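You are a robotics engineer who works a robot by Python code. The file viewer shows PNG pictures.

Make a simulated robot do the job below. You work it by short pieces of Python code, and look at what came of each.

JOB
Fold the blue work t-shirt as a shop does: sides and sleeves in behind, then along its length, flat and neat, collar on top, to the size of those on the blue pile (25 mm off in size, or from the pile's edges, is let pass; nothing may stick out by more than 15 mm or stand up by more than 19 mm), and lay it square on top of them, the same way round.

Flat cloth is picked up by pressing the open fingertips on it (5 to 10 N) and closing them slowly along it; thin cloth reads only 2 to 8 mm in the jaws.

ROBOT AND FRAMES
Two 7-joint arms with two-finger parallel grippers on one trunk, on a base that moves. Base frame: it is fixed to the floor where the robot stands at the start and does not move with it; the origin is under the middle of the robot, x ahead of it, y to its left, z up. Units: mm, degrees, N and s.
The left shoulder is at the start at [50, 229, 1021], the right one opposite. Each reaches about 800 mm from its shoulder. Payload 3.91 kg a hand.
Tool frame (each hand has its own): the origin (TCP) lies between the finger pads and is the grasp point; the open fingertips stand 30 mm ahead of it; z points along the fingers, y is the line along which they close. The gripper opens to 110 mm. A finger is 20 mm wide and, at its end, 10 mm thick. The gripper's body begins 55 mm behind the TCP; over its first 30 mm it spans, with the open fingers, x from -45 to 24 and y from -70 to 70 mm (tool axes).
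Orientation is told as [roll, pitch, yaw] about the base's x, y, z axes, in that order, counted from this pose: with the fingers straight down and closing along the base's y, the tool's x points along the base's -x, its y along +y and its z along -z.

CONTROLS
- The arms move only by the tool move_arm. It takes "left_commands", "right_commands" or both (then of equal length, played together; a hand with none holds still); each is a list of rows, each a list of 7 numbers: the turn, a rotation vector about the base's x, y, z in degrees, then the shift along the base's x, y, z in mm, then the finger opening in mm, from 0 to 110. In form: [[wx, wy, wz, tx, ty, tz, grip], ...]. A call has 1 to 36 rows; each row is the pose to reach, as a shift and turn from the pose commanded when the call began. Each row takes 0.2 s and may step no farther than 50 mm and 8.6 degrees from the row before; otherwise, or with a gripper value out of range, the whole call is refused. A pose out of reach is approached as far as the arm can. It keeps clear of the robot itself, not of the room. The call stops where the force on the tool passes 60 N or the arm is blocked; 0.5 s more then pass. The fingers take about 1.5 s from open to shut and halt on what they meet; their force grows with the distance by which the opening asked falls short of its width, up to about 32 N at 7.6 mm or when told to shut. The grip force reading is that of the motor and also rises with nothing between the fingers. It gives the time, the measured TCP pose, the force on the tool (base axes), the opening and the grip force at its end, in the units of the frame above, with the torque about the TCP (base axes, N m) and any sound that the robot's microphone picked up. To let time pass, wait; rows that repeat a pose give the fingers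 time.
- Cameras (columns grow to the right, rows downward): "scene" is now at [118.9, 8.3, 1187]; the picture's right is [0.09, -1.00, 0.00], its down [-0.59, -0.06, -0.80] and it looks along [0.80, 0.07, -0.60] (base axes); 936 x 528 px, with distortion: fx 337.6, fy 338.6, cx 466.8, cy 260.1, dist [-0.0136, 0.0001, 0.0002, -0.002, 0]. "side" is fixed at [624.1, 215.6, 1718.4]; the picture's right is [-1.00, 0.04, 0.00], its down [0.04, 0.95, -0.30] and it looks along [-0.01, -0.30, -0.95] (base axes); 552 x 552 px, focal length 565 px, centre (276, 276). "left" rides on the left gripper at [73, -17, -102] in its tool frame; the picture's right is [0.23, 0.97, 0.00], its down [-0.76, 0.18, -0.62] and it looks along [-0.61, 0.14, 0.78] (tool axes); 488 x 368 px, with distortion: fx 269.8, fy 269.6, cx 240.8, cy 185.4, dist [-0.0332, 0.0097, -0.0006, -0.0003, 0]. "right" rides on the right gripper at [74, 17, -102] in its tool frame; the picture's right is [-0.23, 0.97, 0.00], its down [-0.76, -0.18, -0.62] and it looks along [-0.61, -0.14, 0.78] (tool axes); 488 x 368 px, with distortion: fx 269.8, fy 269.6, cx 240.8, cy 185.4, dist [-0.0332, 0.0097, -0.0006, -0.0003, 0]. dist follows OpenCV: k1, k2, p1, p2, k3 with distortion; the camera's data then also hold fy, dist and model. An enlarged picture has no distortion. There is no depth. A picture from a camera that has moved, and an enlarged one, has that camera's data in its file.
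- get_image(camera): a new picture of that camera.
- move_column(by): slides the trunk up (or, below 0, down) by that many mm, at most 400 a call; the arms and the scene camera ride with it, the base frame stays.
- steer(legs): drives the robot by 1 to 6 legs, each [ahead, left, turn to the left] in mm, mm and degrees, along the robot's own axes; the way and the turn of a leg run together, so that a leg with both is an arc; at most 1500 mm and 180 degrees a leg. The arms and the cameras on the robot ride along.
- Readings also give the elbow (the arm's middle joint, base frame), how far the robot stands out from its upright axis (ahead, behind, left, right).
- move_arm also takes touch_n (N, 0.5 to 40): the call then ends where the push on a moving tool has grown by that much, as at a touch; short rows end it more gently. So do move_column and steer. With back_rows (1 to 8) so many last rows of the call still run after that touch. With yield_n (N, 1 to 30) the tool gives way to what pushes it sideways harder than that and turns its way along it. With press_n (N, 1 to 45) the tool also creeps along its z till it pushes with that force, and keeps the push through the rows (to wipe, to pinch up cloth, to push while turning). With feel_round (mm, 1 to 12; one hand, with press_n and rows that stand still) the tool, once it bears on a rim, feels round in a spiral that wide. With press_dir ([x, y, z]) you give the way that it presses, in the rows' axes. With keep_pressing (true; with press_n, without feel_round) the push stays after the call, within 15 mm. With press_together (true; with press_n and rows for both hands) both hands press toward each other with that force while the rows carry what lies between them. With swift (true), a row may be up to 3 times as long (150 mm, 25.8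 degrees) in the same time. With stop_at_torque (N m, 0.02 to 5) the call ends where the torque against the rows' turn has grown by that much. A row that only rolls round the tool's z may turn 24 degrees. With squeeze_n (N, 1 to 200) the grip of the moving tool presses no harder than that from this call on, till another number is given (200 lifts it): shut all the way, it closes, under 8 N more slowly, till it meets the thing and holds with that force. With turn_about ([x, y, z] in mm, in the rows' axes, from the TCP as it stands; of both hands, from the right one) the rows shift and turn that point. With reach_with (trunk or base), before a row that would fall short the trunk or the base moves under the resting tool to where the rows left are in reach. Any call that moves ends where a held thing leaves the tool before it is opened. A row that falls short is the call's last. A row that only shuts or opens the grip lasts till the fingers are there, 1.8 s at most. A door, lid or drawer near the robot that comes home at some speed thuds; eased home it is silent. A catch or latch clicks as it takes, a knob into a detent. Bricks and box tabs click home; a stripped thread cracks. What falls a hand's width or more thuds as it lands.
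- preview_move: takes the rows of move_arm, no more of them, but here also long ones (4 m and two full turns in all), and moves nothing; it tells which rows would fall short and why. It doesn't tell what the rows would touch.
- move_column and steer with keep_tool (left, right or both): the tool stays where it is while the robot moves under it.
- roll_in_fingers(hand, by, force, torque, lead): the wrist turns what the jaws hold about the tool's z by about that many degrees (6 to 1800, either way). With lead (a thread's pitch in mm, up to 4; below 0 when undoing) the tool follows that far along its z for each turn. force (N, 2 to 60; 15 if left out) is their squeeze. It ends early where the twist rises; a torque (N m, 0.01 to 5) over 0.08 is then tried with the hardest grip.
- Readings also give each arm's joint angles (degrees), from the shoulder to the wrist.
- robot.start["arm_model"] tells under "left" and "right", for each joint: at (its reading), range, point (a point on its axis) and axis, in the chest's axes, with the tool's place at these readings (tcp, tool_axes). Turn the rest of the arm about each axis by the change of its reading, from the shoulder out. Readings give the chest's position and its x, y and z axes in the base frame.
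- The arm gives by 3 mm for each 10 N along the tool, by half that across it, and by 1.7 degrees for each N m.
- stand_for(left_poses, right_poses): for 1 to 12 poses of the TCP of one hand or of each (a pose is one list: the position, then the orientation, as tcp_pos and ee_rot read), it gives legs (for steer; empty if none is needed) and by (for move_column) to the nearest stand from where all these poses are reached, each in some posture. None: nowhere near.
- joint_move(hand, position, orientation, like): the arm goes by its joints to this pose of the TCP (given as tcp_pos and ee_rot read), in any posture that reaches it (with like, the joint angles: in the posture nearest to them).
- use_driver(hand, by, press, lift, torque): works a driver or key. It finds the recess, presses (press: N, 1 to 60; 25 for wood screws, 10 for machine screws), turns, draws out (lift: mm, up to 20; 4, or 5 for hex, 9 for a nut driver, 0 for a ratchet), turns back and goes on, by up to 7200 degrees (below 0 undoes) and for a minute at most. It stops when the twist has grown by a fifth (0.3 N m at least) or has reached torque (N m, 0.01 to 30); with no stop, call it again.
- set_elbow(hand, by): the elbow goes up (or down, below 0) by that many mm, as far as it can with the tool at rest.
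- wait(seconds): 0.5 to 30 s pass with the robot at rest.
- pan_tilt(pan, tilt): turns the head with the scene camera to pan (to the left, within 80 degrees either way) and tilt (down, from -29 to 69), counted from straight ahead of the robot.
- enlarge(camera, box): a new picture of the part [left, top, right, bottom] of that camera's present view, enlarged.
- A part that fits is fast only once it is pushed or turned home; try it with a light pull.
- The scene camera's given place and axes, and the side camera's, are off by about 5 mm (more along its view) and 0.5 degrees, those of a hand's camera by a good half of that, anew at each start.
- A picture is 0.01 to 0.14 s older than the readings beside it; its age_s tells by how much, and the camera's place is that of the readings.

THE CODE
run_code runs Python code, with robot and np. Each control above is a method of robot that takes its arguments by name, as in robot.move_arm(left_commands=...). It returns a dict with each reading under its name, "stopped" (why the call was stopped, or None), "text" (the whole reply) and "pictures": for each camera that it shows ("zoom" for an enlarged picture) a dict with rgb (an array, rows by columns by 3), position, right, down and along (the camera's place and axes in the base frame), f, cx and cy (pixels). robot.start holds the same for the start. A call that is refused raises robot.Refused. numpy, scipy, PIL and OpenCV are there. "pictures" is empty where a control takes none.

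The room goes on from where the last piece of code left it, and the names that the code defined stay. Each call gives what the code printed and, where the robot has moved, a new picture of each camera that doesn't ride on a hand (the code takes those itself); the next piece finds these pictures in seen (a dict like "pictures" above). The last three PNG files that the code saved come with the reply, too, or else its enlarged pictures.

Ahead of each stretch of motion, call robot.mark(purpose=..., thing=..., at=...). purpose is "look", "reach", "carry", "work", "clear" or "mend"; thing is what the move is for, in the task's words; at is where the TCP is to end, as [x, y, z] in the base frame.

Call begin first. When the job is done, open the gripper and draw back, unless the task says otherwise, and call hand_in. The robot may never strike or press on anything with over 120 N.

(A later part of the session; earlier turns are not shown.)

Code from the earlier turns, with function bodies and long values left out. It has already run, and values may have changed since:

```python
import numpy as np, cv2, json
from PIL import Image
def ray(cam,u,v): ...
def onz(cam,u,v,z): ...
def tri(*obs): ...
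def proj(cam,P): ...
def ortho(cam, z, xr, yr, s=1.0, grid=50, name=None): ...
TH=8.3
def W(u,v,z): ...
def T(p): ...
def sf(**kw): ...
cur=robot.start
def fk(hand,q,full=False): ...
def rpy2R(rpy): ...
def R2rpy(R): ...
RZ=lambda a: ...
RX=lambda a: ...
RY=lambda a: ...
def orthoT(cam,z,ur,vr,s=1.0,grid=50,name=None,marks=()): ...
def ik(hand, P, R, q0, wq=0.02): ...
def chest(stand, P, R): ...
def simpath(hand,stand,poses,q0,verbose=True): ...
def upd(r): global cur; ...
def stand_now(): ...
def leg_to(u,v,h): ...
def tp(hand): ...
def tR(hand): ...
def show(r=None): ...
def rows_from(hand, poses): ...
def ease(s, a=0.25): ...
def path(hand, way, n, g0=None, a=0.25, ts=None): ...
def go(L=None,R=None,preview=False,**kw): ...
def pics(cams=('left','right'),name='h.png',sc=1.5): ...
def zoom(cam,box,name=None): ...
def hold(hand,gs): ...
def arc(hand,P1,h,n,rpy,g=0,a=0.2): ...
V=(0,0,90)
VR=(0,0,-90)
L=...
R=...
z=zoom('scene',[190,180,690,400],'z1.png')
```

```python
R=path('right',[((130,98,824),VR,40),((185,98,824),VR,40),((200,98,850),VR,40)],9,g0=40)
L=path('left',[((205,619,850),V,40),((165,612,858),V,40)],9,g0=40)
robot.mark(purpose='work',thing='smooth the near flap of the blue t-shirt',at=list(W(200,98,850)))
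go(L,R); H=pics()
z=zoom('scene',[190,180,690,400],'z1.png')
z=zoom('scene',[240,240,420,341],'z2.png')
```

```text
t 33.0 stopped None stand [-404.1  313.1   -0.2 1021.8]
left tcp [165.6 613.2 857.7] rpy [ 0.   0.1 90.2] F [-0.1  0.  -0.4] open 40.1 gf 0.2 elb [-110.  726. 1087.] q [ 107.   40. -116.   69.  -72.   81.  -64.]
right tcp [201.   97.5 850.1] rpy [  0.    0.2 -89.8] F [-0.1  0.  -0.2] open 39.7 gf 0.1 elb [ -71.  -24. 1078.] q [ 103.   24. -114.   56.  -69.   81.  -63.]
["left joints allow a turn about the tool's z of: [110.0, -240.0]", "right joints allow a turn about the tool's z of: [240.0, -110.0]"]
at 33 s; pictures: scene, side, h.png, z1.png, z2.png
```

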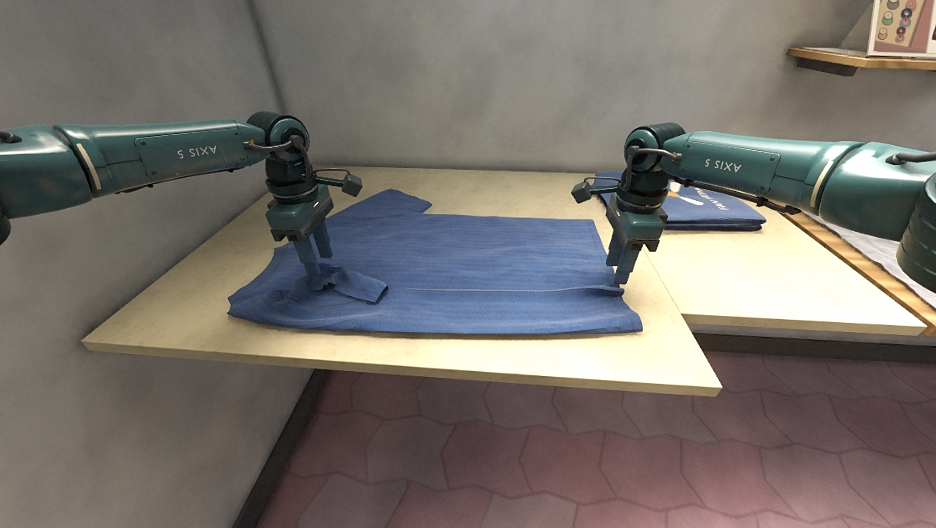

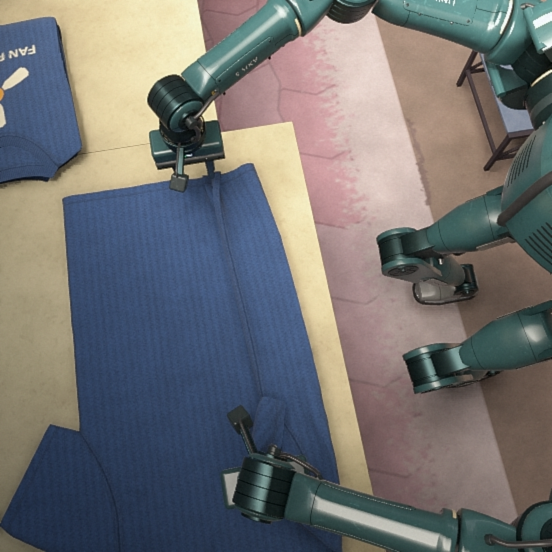

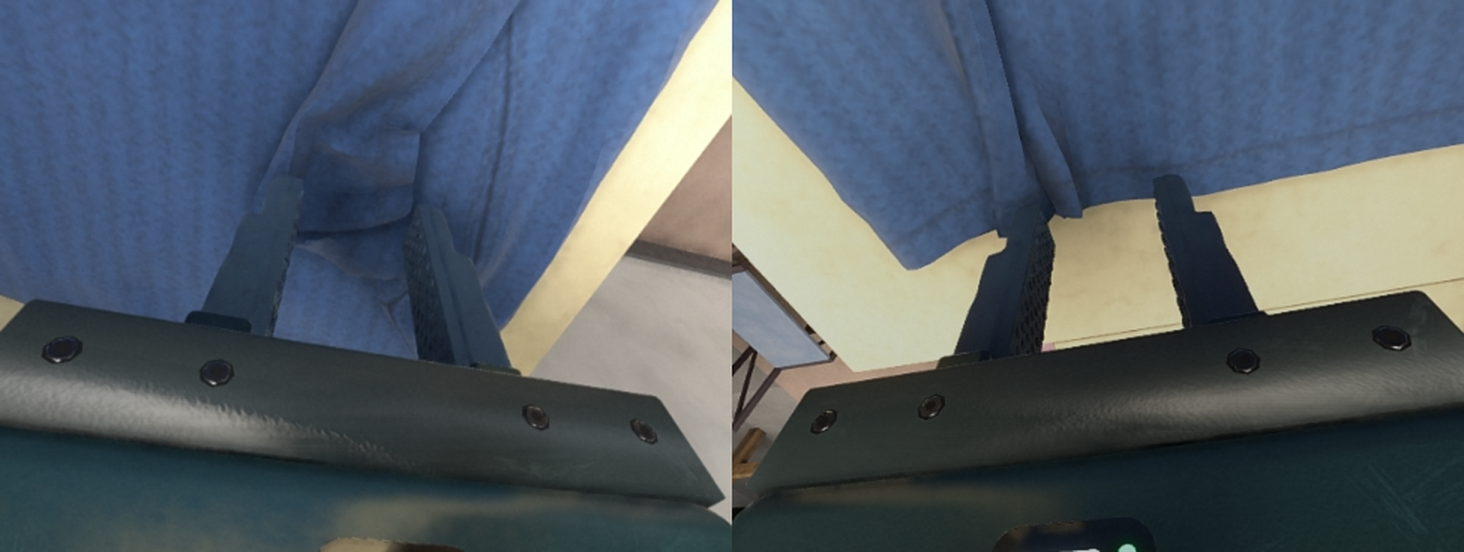

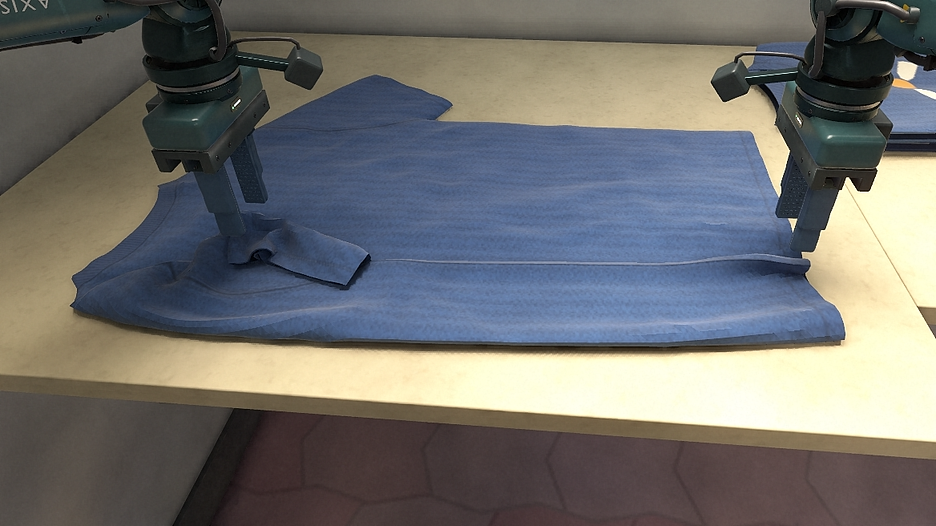

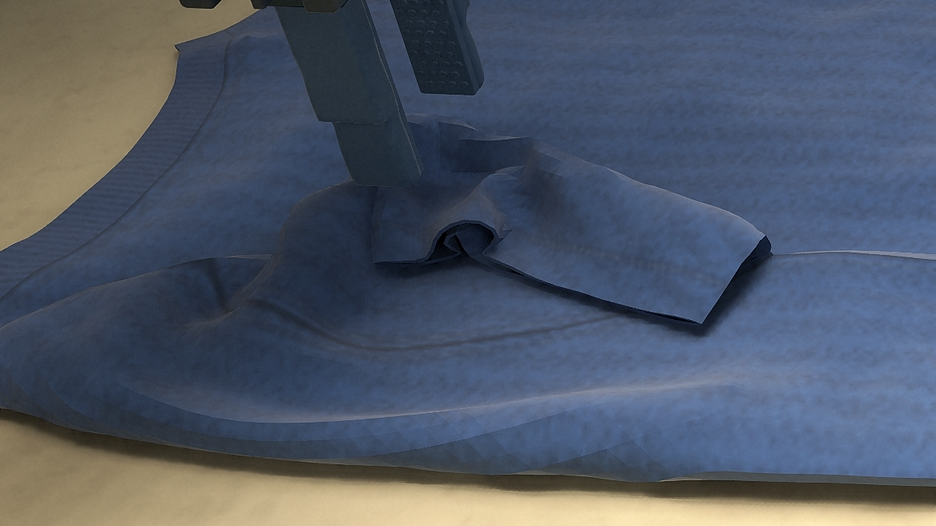

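```python
show()
z=zoom('scene',[520,250,680,340],'z1.png')
zd=zoom('side',[160,130,310,280],'z2.png')
zz=zoom('scene',[190,180,690,400])
a=orthoT(zz,783,(-30,480),(0,850),1.3,50)
b=orthoT(robot.get_image(camera='side')['pictures']['side'],783,(-30,480),(0,850),1.3,50)
Image.fromarray(np.vstack([a,b])).save('o1.png')
```

```text
t 33.0 stopped None stand [-404.1  313.1   -0.2 1021.8]
left tcp [165.6 613.2 857.7] rpy [ 0.   0.1 90.2] F [-0.1  0.  -0.4] open 40.1 gf 0.2 elb [-110.  726. 1087.] q [ 107.   40. -116.   69.  -72.   81.  -64.]
right tcp [201.   97.5 850.1] rpy [  0.    0.2 -89.8] F [-0.1  0.  -0.2] open 39.7 gf 0.1 elb [ -71.  -24. 1078.] q [ 103.   24. -114.   56.  -69.   81.  -63.]
at 33 s; pictures: z1.png, z2.png, o1.png
```

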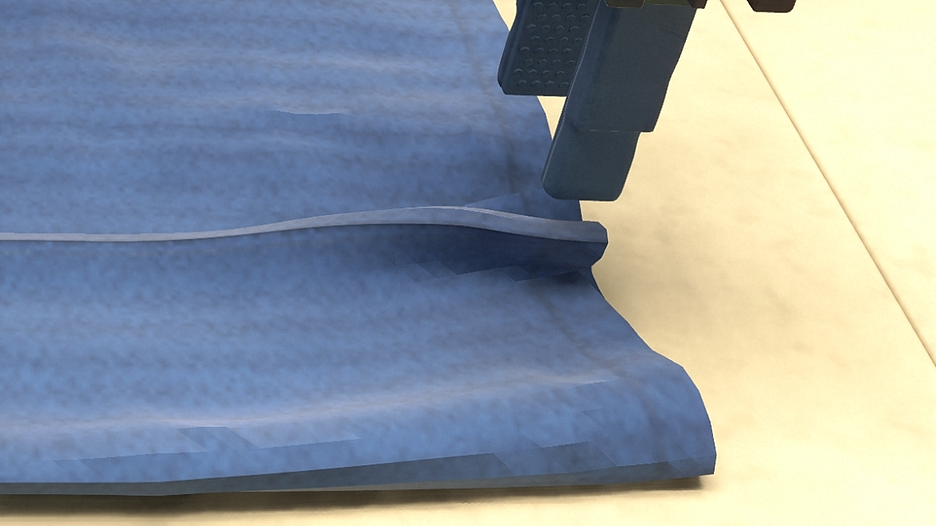

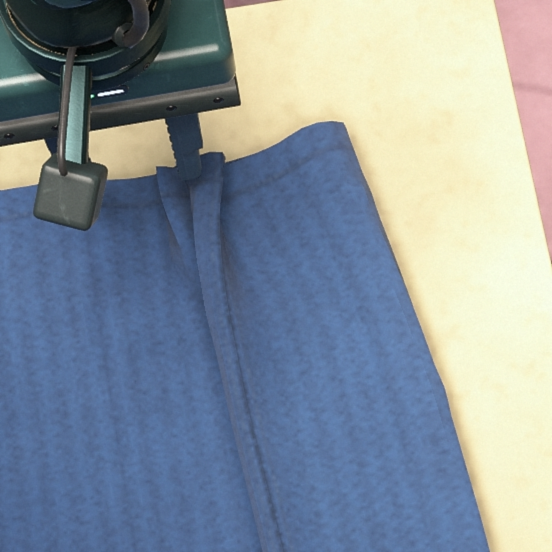

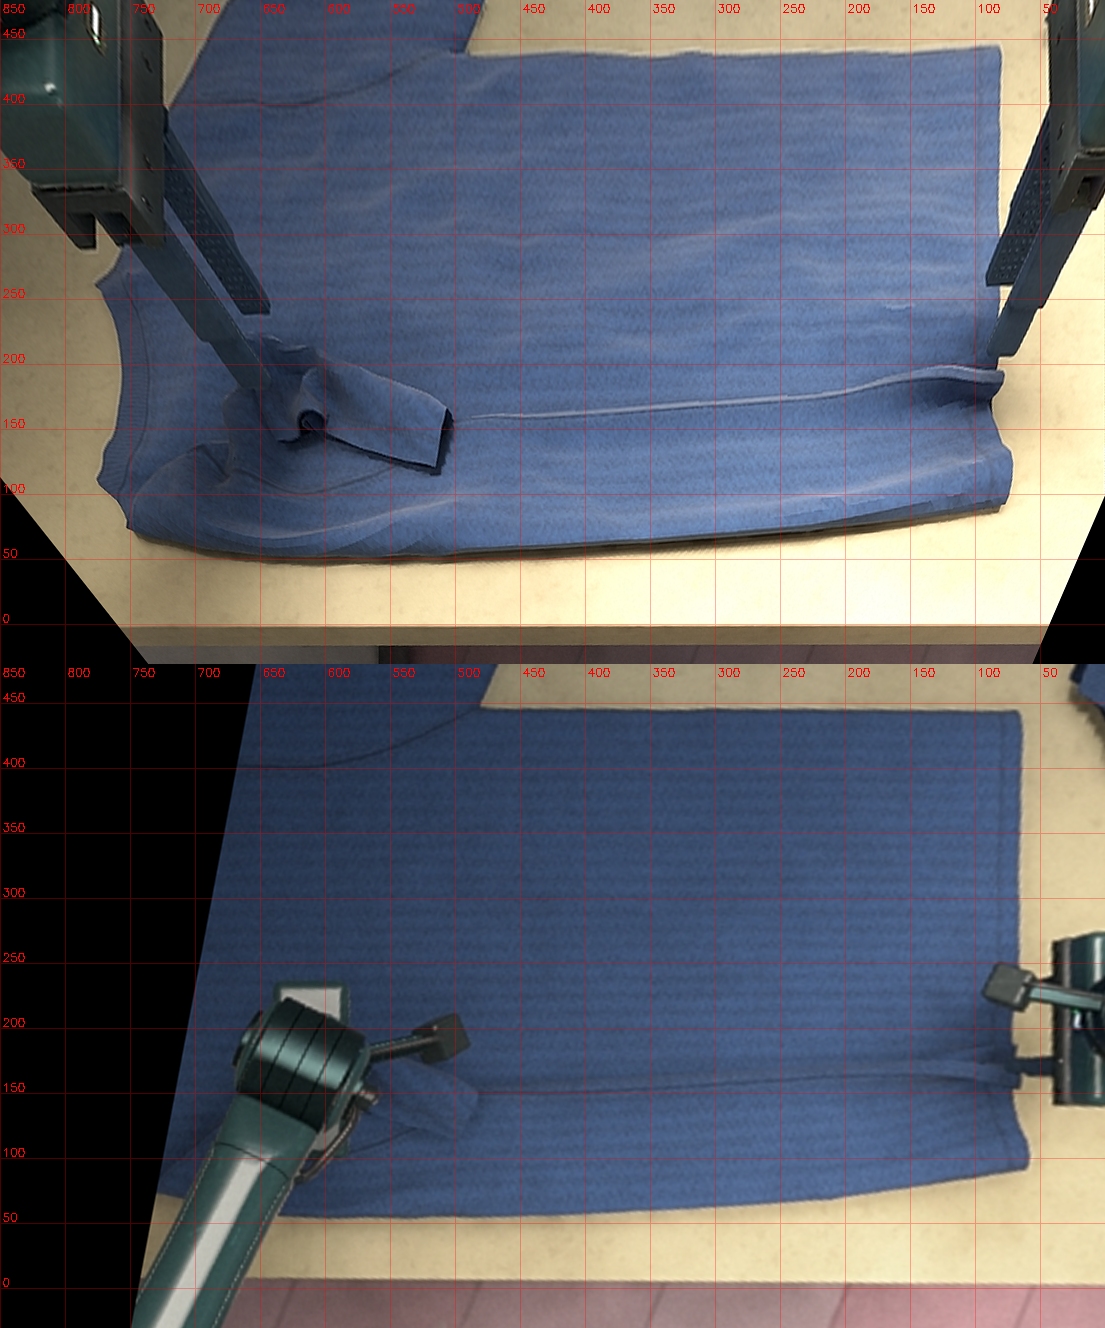

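```python
zoom('right',[90,50,290,200],'z1.png'); zoom('left',[130,20,380,230],'z2.png'); zoom('side',[180,150,250,220],'z3.png');
```

```text
at 33 s; pictures: z1.png, z2.png, z3.png
```

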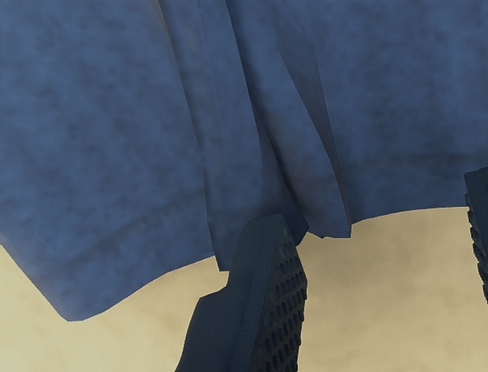

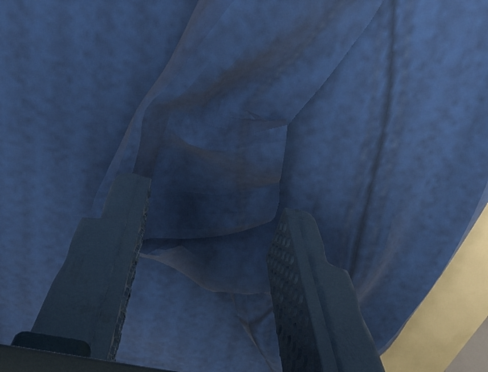

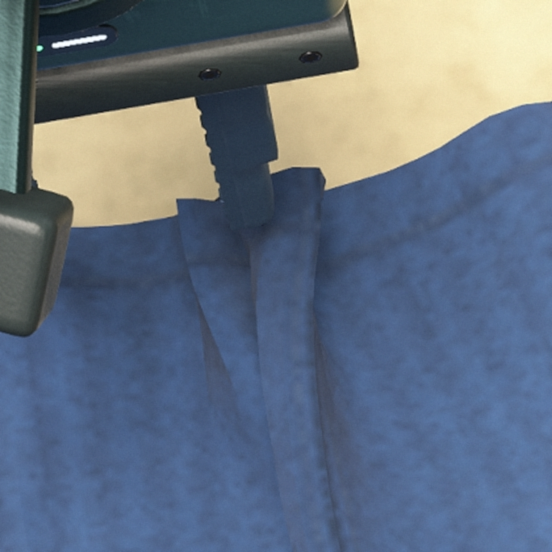

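```python
R=path('right',[((160,98,852),VR,20),((130,98,832),VR,14)],6,g0=40)
L=path('left',[((176,612,832),V,14)],6,g0=40)
robot.mark(purpose='mend',thing='pleat at the hem of the blue t-shirt',at=list(W(98,100,819)))
go(L,R)
pl,pr=tp('left'),tp('right')
s=np.r_[np.zeros(5),ease(np.arange(1,7)/6)]
R=[(pr+np.array([-32,2,0])*x,tR('right'),14) for x in s]
L=[(pl,tR('left'),14) for x in s]
go(L,R,press_n=3)
z=zoom('scene',[520,250,680,360],'z1.png')
zd=zoom('side',[160,130,310,280],'z2.png')
```

```text
t 34.7 stopped None stand [-404.1  313.1   -0.2 1021.2]
left tcp [176.  611.4 831.6] rpy [ 0.2  0.1 89.7] F [-0.4 -0.1  0.1] open 12.9 gf 0.1 elb [-101.  716. 1073.] q [ 104.   38. -116.   66.  -73.   79.  -66.]
right tcp [129.5  98.1 832. ] rpy [  0.2  -0.1 -90.3] F [0.3 0.1 0. ] open 14.2 gf 0.0 elb [-103.  -79. 1094.] q [ 108.   35. -118.   82.  -72.   75.  -49.]
["left joints allow a turn about the tool's z of: [100.0, -240.0]", "right joints allow a turn about the tool's z of: [230.0, -120.0]"]
t 37.2 stopped None stand [-404.1  313.1   -0.2 1021.2]
left tcp [175.7 611.3 818.7] rpy [ 0.2  0.1 89.7] F [0.1 0.1 0. ] open 12.9 gf 0.0 elb [-100.  716. 1067.] q [ 102.   38. -116.   66.  -73.   78.  -66.]
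right tcp [ 97.9 100.2 819.4] rpy [  0.3  -0.2 -90.3] F [1.2 0.  1.8] open 14.2 gf 0.1 elb [-115.  -95. 1094.] q [ 109.   38. -120.   92.  -75.   72.  -43.]
["left joints allow a turn about the tool's z of: [100.0, -240.0]", "right joints allow a turn about the tool's z of: [220.0, -130.0]"]
at 38 s; pictures: scene, side, z1.png, z2.png
```

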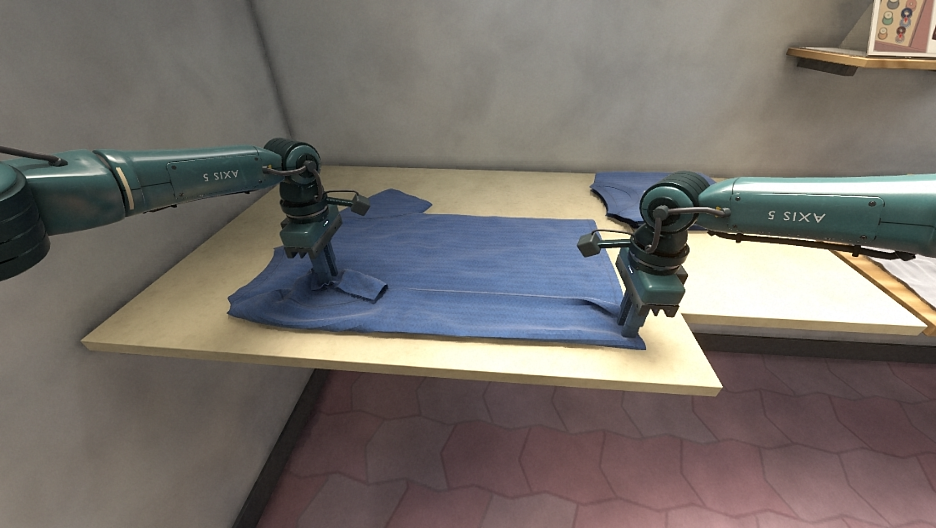

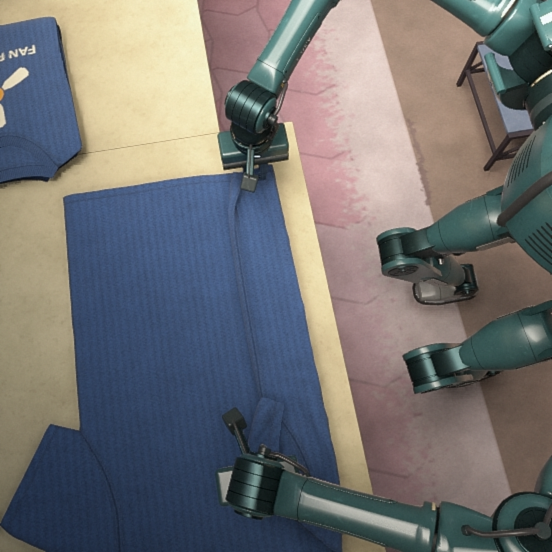

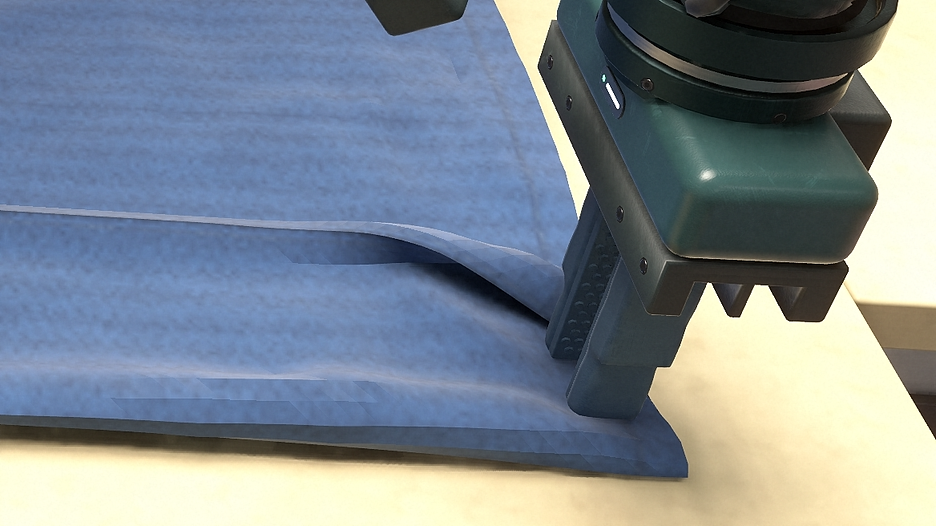

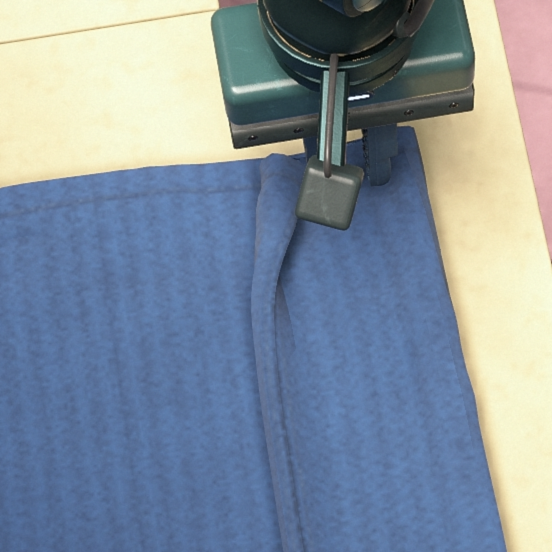

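```python
R=path('right',[((98,103,827),VR,14),((104,128,827),VR,14),((185,128,827),VR,14),((205,122,870),VR,30)],12,g0=14)
L=path('left',[((176,611,850),V,14),((190,608,875),V,30)],12,g0=14)
robot.mark(purpose='clear',thing='near side of the blue t-shirt',at=list(W(205,122,870)))
go(L,R)
z=zoom('scene',[190,180,690,400],'z1.png')
robot.mark(purpose='look',thing='far side of the blue t-shirt',at=list(cur['right_tcp_pos']))
upd(robot.pan_tilt(pan=12,tilt=62)); show()
```

```text
t 40.5 stopped None stand [-404.1  313.1   -0.2 1021.2]
left tcp [190.1 607.8 874.9] rpy [-0.4 -0.3 90.3] F [-0.2  0.1  0. ] open 31.0 gf 0.0 elb [ -96.  702. 1087.] q [ 106.   35. -114.   60.  -72.   84.  -68.]
right tcp [205.2 121.7 869.4] rpy [ -0.4   0.3 -89.7] F [ 0.1  0.2 -0.2] open 29.3 gf 0.1 elb [ -65.   -5. 1083.] q [ 103.   20. -112.   52.  -69.   84.  -62.]
["left joints allow a turn about the tool's z of: [100.0, -240.0]", "right joints allow a turn about the tool's z of: [240.0, -110.0]"]
t 41.8 stopped None stand [-404.1  313.1   -0.2 1021.2]
left tcp [190.1 607.7 874.8] rpy [-0.4 -0.3 90.3] F [-0.1  0.   0. ] open 31.0 gf 0.0 elb [ -96.  702. 1087.] q [ 106.   35. -114.   60.  -72.   84.  -67.]
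right tcp [205.1 121.8 869. ] rpy [ -0.4   0.3 -89.6] F [-0.1  0.1 -0.3] open 29.3 gf 0.0 elb [ -65.   -5. 1083.] q [ 103.   20. -112.   52.  -69.   84.  -62.]
at 42 s; pictures: scene, side, z1.png
```

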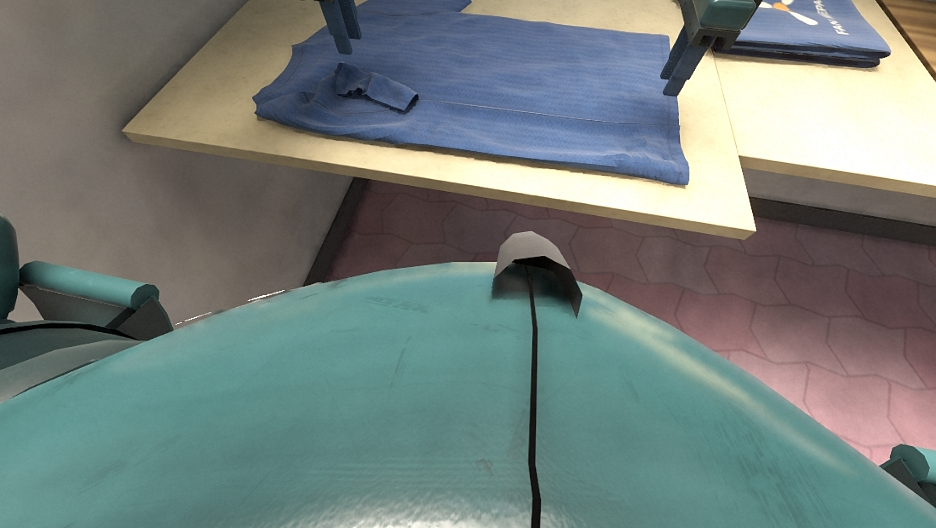

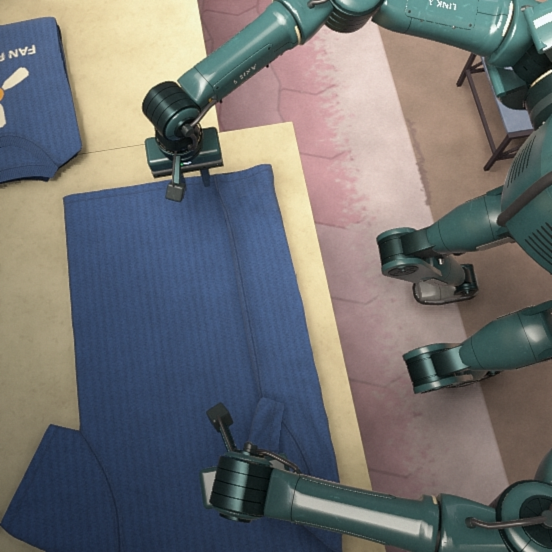

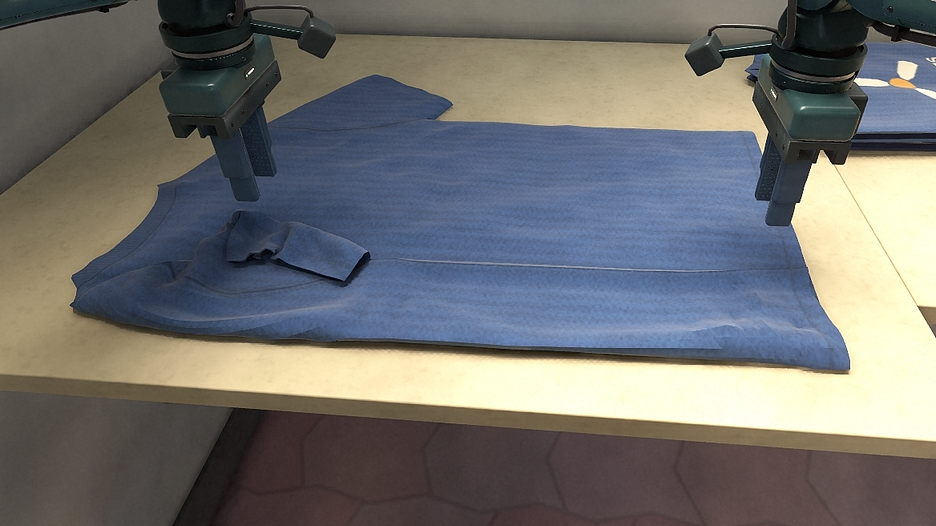

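```python
za=zoom('scene',[300,45,456,133],'z1.png')
zb=zoom('side',[220,385,330,495],'z2.png')
zc=zoom('left',[170,0,414,184],'z3.png')
```

```text
at 42 s; pictures: z1.png, z2.png, z3.png
```

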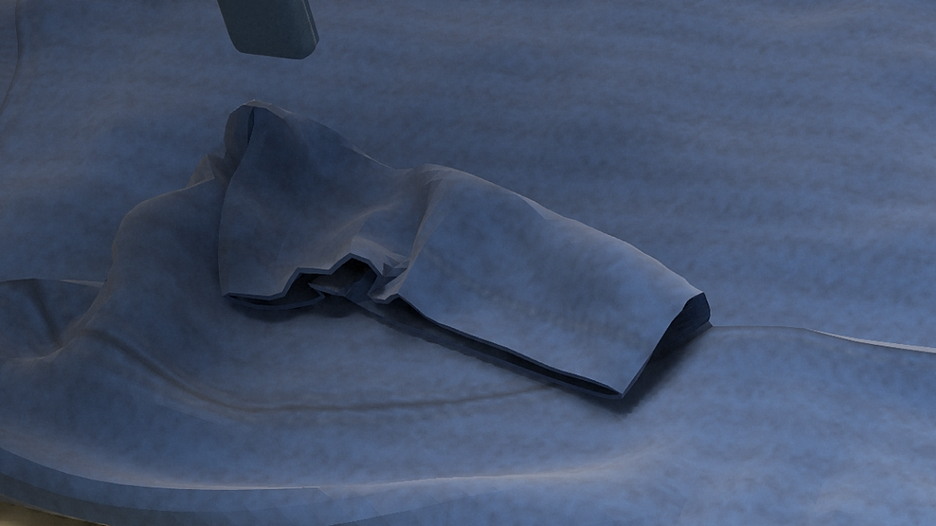

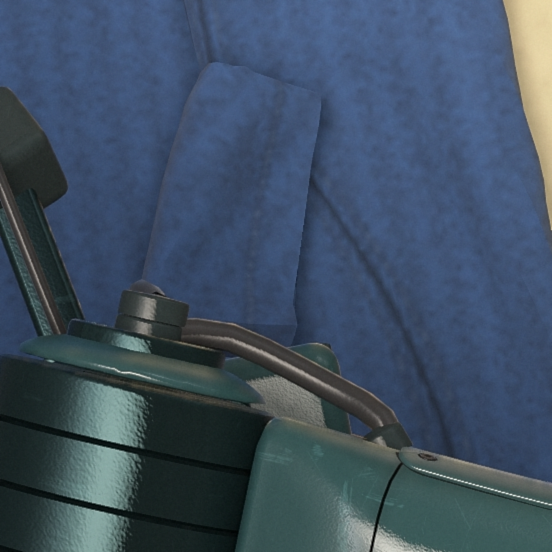

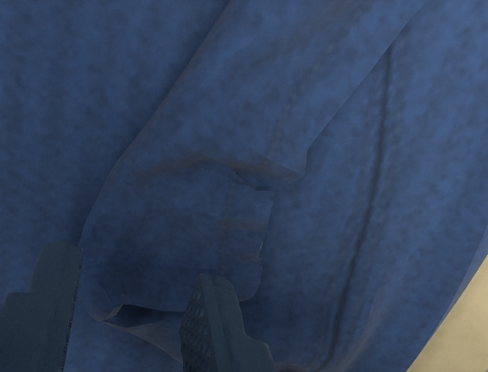

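```python
for k,obs in {'corner':((za,622,394),(zb,321,96)),'armpit':((za,711,326),(zb,208,62)),'kink sd':((za,398,292),(zb,294,305)),'kink':((za,398,292),(zc,308,148)),'tunnel':((za,352,255),(zc,273,191)),'tip':((za,224,294),(zc,257,296)),'bend':((za,255,107),(zc,108,320))}.items():
    p,e=tri(*obs); print(k,T(p).round(1),e)
# seam on the flat flap: match its curve between the two views
sa=[(215,402),(300,409),(400,404),(500,394),(545,388)]; sc=[(392,48),(384,120),(375,200),(355,280),(333,350)]; sb=[(314,180),(370,265),(410,335),(436,400),(450,450)]
for z in (780,785,790,795):
    print(z,[tuple(T(onz(za,*a,z))[:2].round().astype(int).tolist()) for a in sa],'|',[tuple(T(onz(zc,*a,z))[:2].round().astype(int).tolist()) for a in sc],'|',[tuple(T(onz(zb,*a,z))[:2].round().astype(int).tolist()) for a in sb])
```

```text
corner [115.1 507.8 796.6] [6.2, 6.2]
armpit [148.3 491.7 795.4] [7.3, 7.3]
kink sd [133.7 571.2 804.8] [9.1, 9.1]
kink [140.3 577.8 795.5] [7.1, 7.1]
tunnel [147.3 592.7 799.1] [6.9, 6.9]
tip [135.9 633.2 790.1] [2.9, 2.9]
bend [194.7 644.4 807.2] [0.1, 0.1]
780 [(106, 631), (108, 607), (116, 581), (125, 555), (130, 543)] | [(125, 540), (116, 559), (105, 586), (96, 618), (89, 654)] | [(125, 526), (112, 556), (104, 579), (100, 599), (98, 615)]
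785 [(101, 627), (103, 603), (110, 577), (119, 552), (124, 541)] | [(127, 539), (118, 559), (108, 584), (99, 616), (92, 651)] | [(125, 527), (112, 556), (104, 579), (100, 599), (99, 614)]
790 [(95, 623), (97, 599), (104, 574), (113, 549), (118, 538)] | [(129, 539), (121, 558), (110, 583), (102, 614), (95, 648)] | [(125, 527), (112, 556), (104, 579), (100, 599), (99, 614)]
795 [(89, 618), (91, 595), (98, 570), (107, 546), (112, 535)] | [(131, 539), (123, 557), (113, 582), (105, 612), (98, 645)] | [(125, 527), (113, 556), (104, 579), (100, 599), (99, 614)]
at 42 s; pictures: none, as the robot has not moved
```

```python
L=path('left',[((125,590,855),V,16),((106,586,826),V,14),((118,585,819.5),V,14),((175,583,820.5),V,14)],13,g0=30)
robot.mark(purpose='work',thing='smooth the near sleeve of the blue t-shirt',at=list(W(235,578,822)))
go(L,None)
za=zoom('scene',[250,20,480,150],'z1.png'); H=pics(('left',))
```

```text
t 44.9 stopped None stand [-404.1  313.1   -0.2 1021.6]
left tcp [175.1 583.4 820.8] rpy [ 0.2  0.1 90.2] F [-0.6  0.1 -0.5] open 14.8 gf 0.1 elb [ -93.  706. 1068.] q [ 102.   35. -114.   67.  -74.   78.  -62.]
right tcp [205.1 121.8 869.1] rpy [ -0.4   0.3 -89.6] F [-0.1  0.1 -0.2] open 29.3 gf 0.1 elb [ -65.   -5. 1083.] q [ 103.   20. -112.   52.  -69.   84.  -62.]
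["left joints allow a turn about the tool's z of: [110.0, -240.0]"]
at 45 s; pictures: scene, side, z1.png, h.png
```

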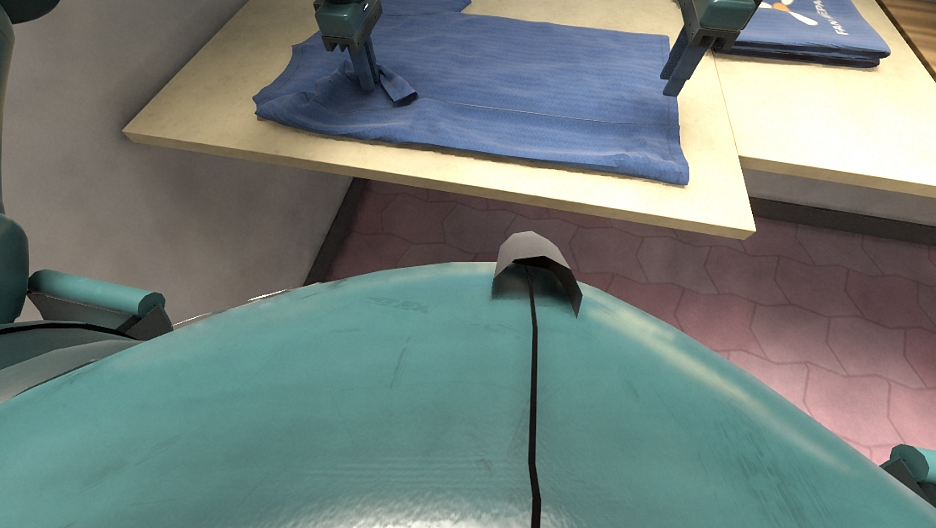

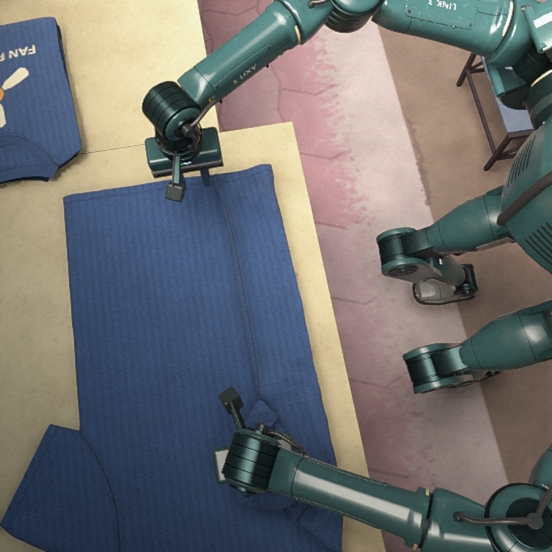

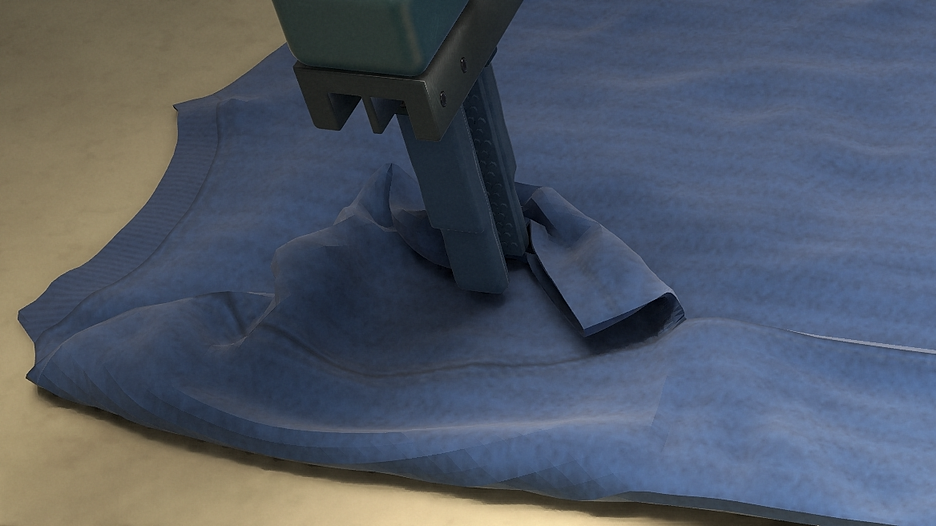

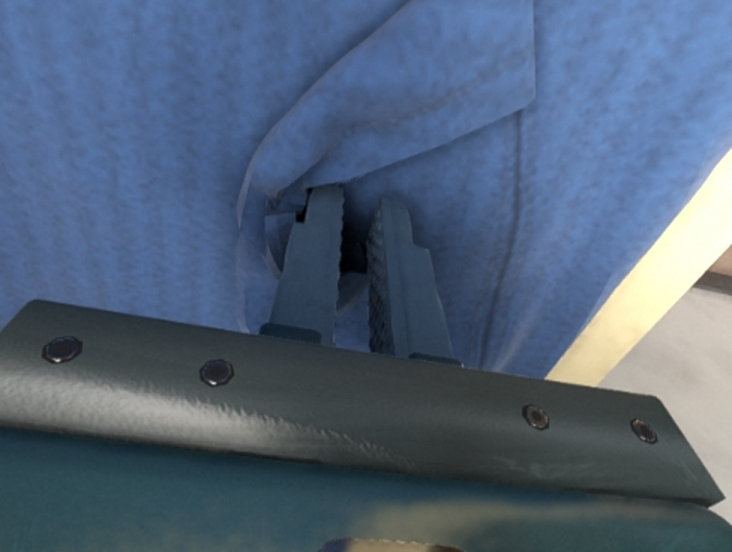

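```python
L=path('left',[((205,582,822),V,30),((232,580,823),V,90)],9,g0=14)
go(L,None)
za=zoom('scene',[250,10,480,140],'z1.png'); H=pics(('left',))
```

```text
t 47.4 stopped None stand [-404.1  313.1   -0.2 1021.6]
left tcp [231.6 580.6 823. ] rpy [ 0.1  0.2 90. ] F [-0.3  0.2 -0.1] open 90.4 gf 0.1 elb [ -61.  642. 1046.] q [  96.   23. -112.   40.  -71.   82.  -74.]
right tcp [205.1 121.8 869.1] rpy [ -0.4   0.3 -89.6] F [-0.1  0.1 -0.2] open 29.3 gf 0.0 elb [ -65.   -5. 1083.] q [ 103.   20. -112.   52.  -69.   84.  -62.]
["left joints allow a turn about the tool's z of: [90.0, -250.0]"]
at 48 s; pictures: scene, side, z1.png, h.png
```

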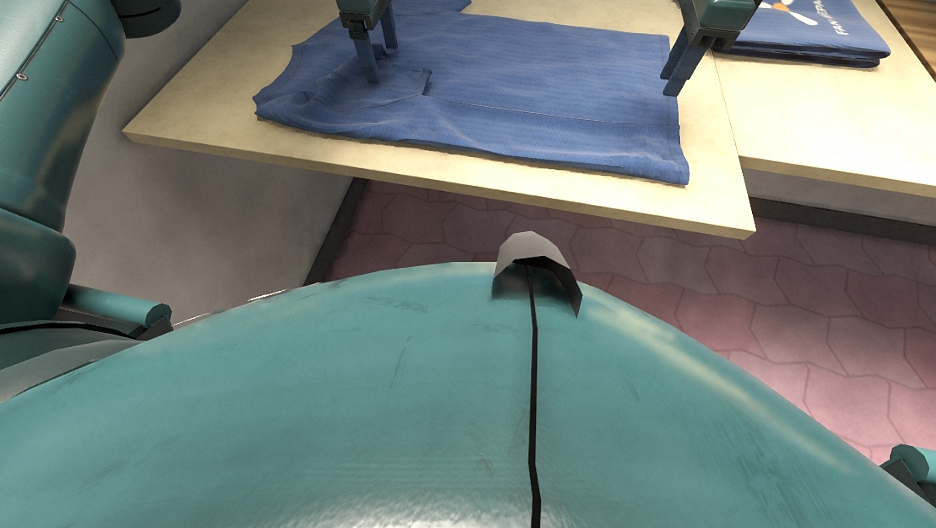

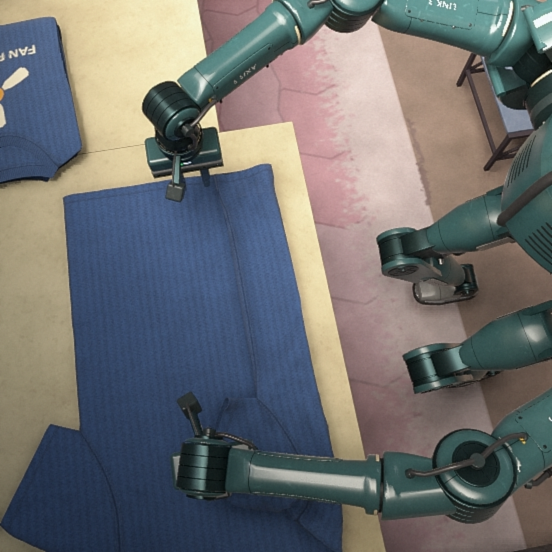

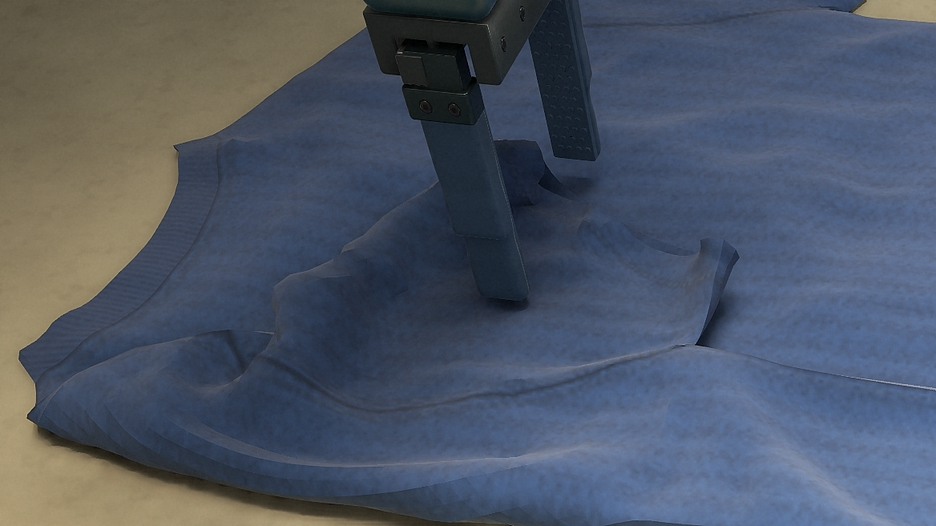

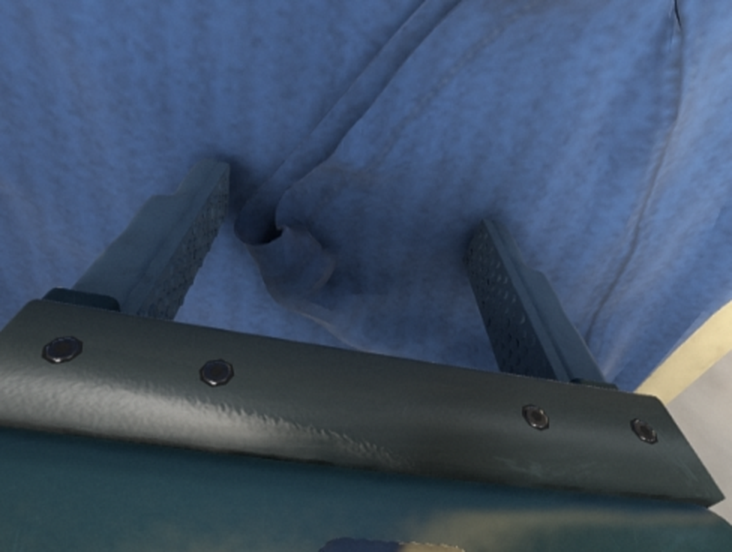

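```python
def tcp_for(Pt,R,off): return np.array(Pt,float)-R@np.array(off,float)
RL=rpy2R(V)
def nf(Pt,tilt,g):
    R=RY(-tilt)@RL; return (tcp_for(Pt,R,(0,g/2+10,30)),R,g)
L=path('left',[nf((192,608,793),2,70),nf((225,616,792.5),10,40),nf((268,616,792.5),17,30),nf((280,618,845),14,30)],13,g0=90)
t=go(L,None,preview=True)
if 'every row' in t:
    go(L,None)
    za=zoom('scene',[250,10,480,140],'z1.png')
    Lp=list(W(545,603,812))+[0,0,90+TH]; Rp=list(W(425,95,817))+[0,0,-90+TH]
    print(sf(left_poses=[Lp],right_poses=[Rp]))
    Lp=list(W(530,603,812))+[0,0,90+TH]
    print(sf(left_poses=[Lp],right_poses=[Rp]))
```

```text
every row is in reach
t 50.7 stopped None stand [-404.1  313.1   -0.2 1021.6]
left tcp [297.1 617.5 880.4] rpy [-14.2  -0.2  89.8] F [-0.3 -0.2 -0.3] open 31.0 gf 0.2 elb [ -49.  598. 1049.] q [  96.   14. -107.   14.  -74.   78.  -90.]
right tcp [205.1 121.8 869.1] rpy [ -0.4   0.3 -89.6] F [-0.1  0.  -0.3] open 29.3 gf 0.1 elb [ -65.   -5. 1083.] q [ 103.   20. -112.   52.  -69.   84.  -62.]
["left joints allow a turn about the tool's z of: [80.0, -260.0]"]
None
None
at 51 s; pictures: scene, side, z1.png
```

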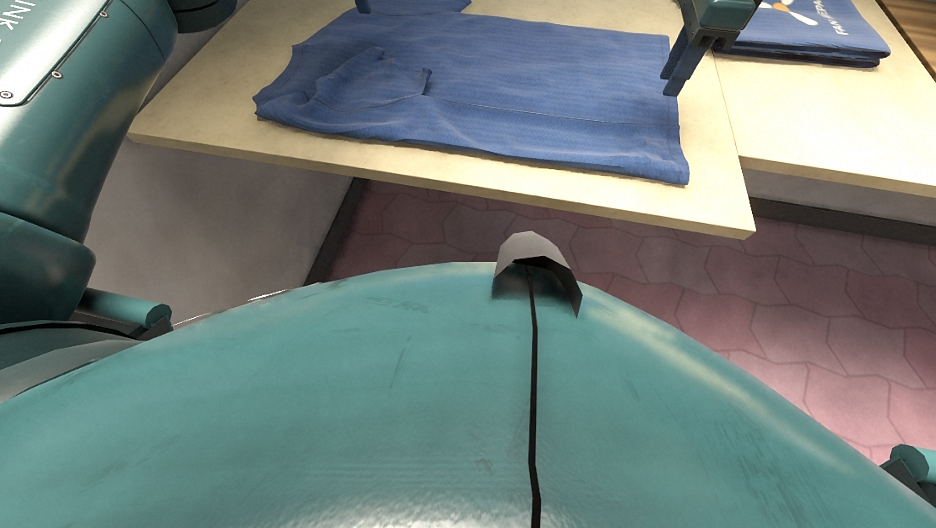

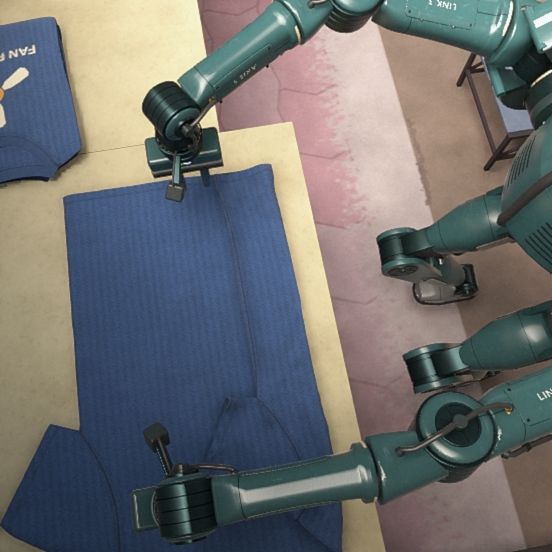

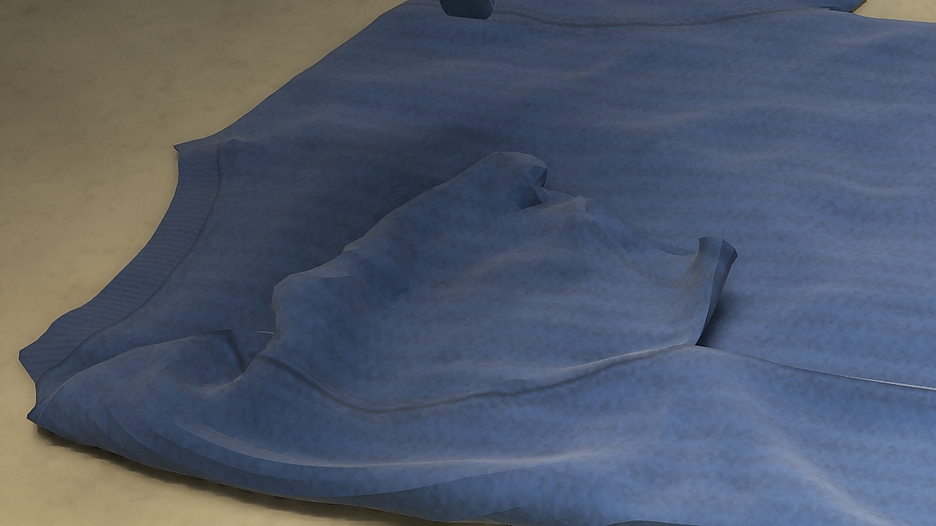

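```python
leg=[float(x) for x in leg_to(-146,365,-11)]; print(leg)
robot.mark(purpose='reach',thing='far sleeve and hem corner of the blue t-shirt',at=list(W(540,603,812)))
upd(robot.steer(legs=[leg])); show()
print([l for l in cur['text'].split('\n') if not l.startswith(('left_','right_'))])
H=pics()
```

```text
[252.2, 76.9, -10.8]
t 52.8 stopped None stand [-150.8  365.5  -11.5 1021.7]
left tcp [597.5 529.4 879.9] rpy [-14.2  -0.2  78.9] F [-0.3  0.  -0.1] open 31.0 gf 0.0 elb [ 254.  576. 1049.] q [  96.   14. -107.   15.  -74.   78.  -90.]
right tcp [412.6  60.5 869.1] rpy [  -0.5    0.3 -100.6] F [ 0.   0.  -0.3] open 29.3 gf 0.1 elb [ 123.  -12. 1083.] q [ 103.   20. -112.   52.  -69.   84.  -62.]
['time: 52.8', 'trunk travel left (down, up): [-242.0, 261.0]', 'robot x, y, heading: [362.0, -36.1, -3.2]', 'stands out: [740.0, 300.0, 360.0, 390.0]', 'chest position: [362.9, -36.0, 1021.7]', 'chest axes: [[0.9986, -0.0538, -0.0002], [0.0538, 0.9986, 0.0], [0.0002, 0.0, 1.0]]', 'head pan, tilt: [11.9, 62.0]']
at 53 s; pictures: scene, side, h.png
```

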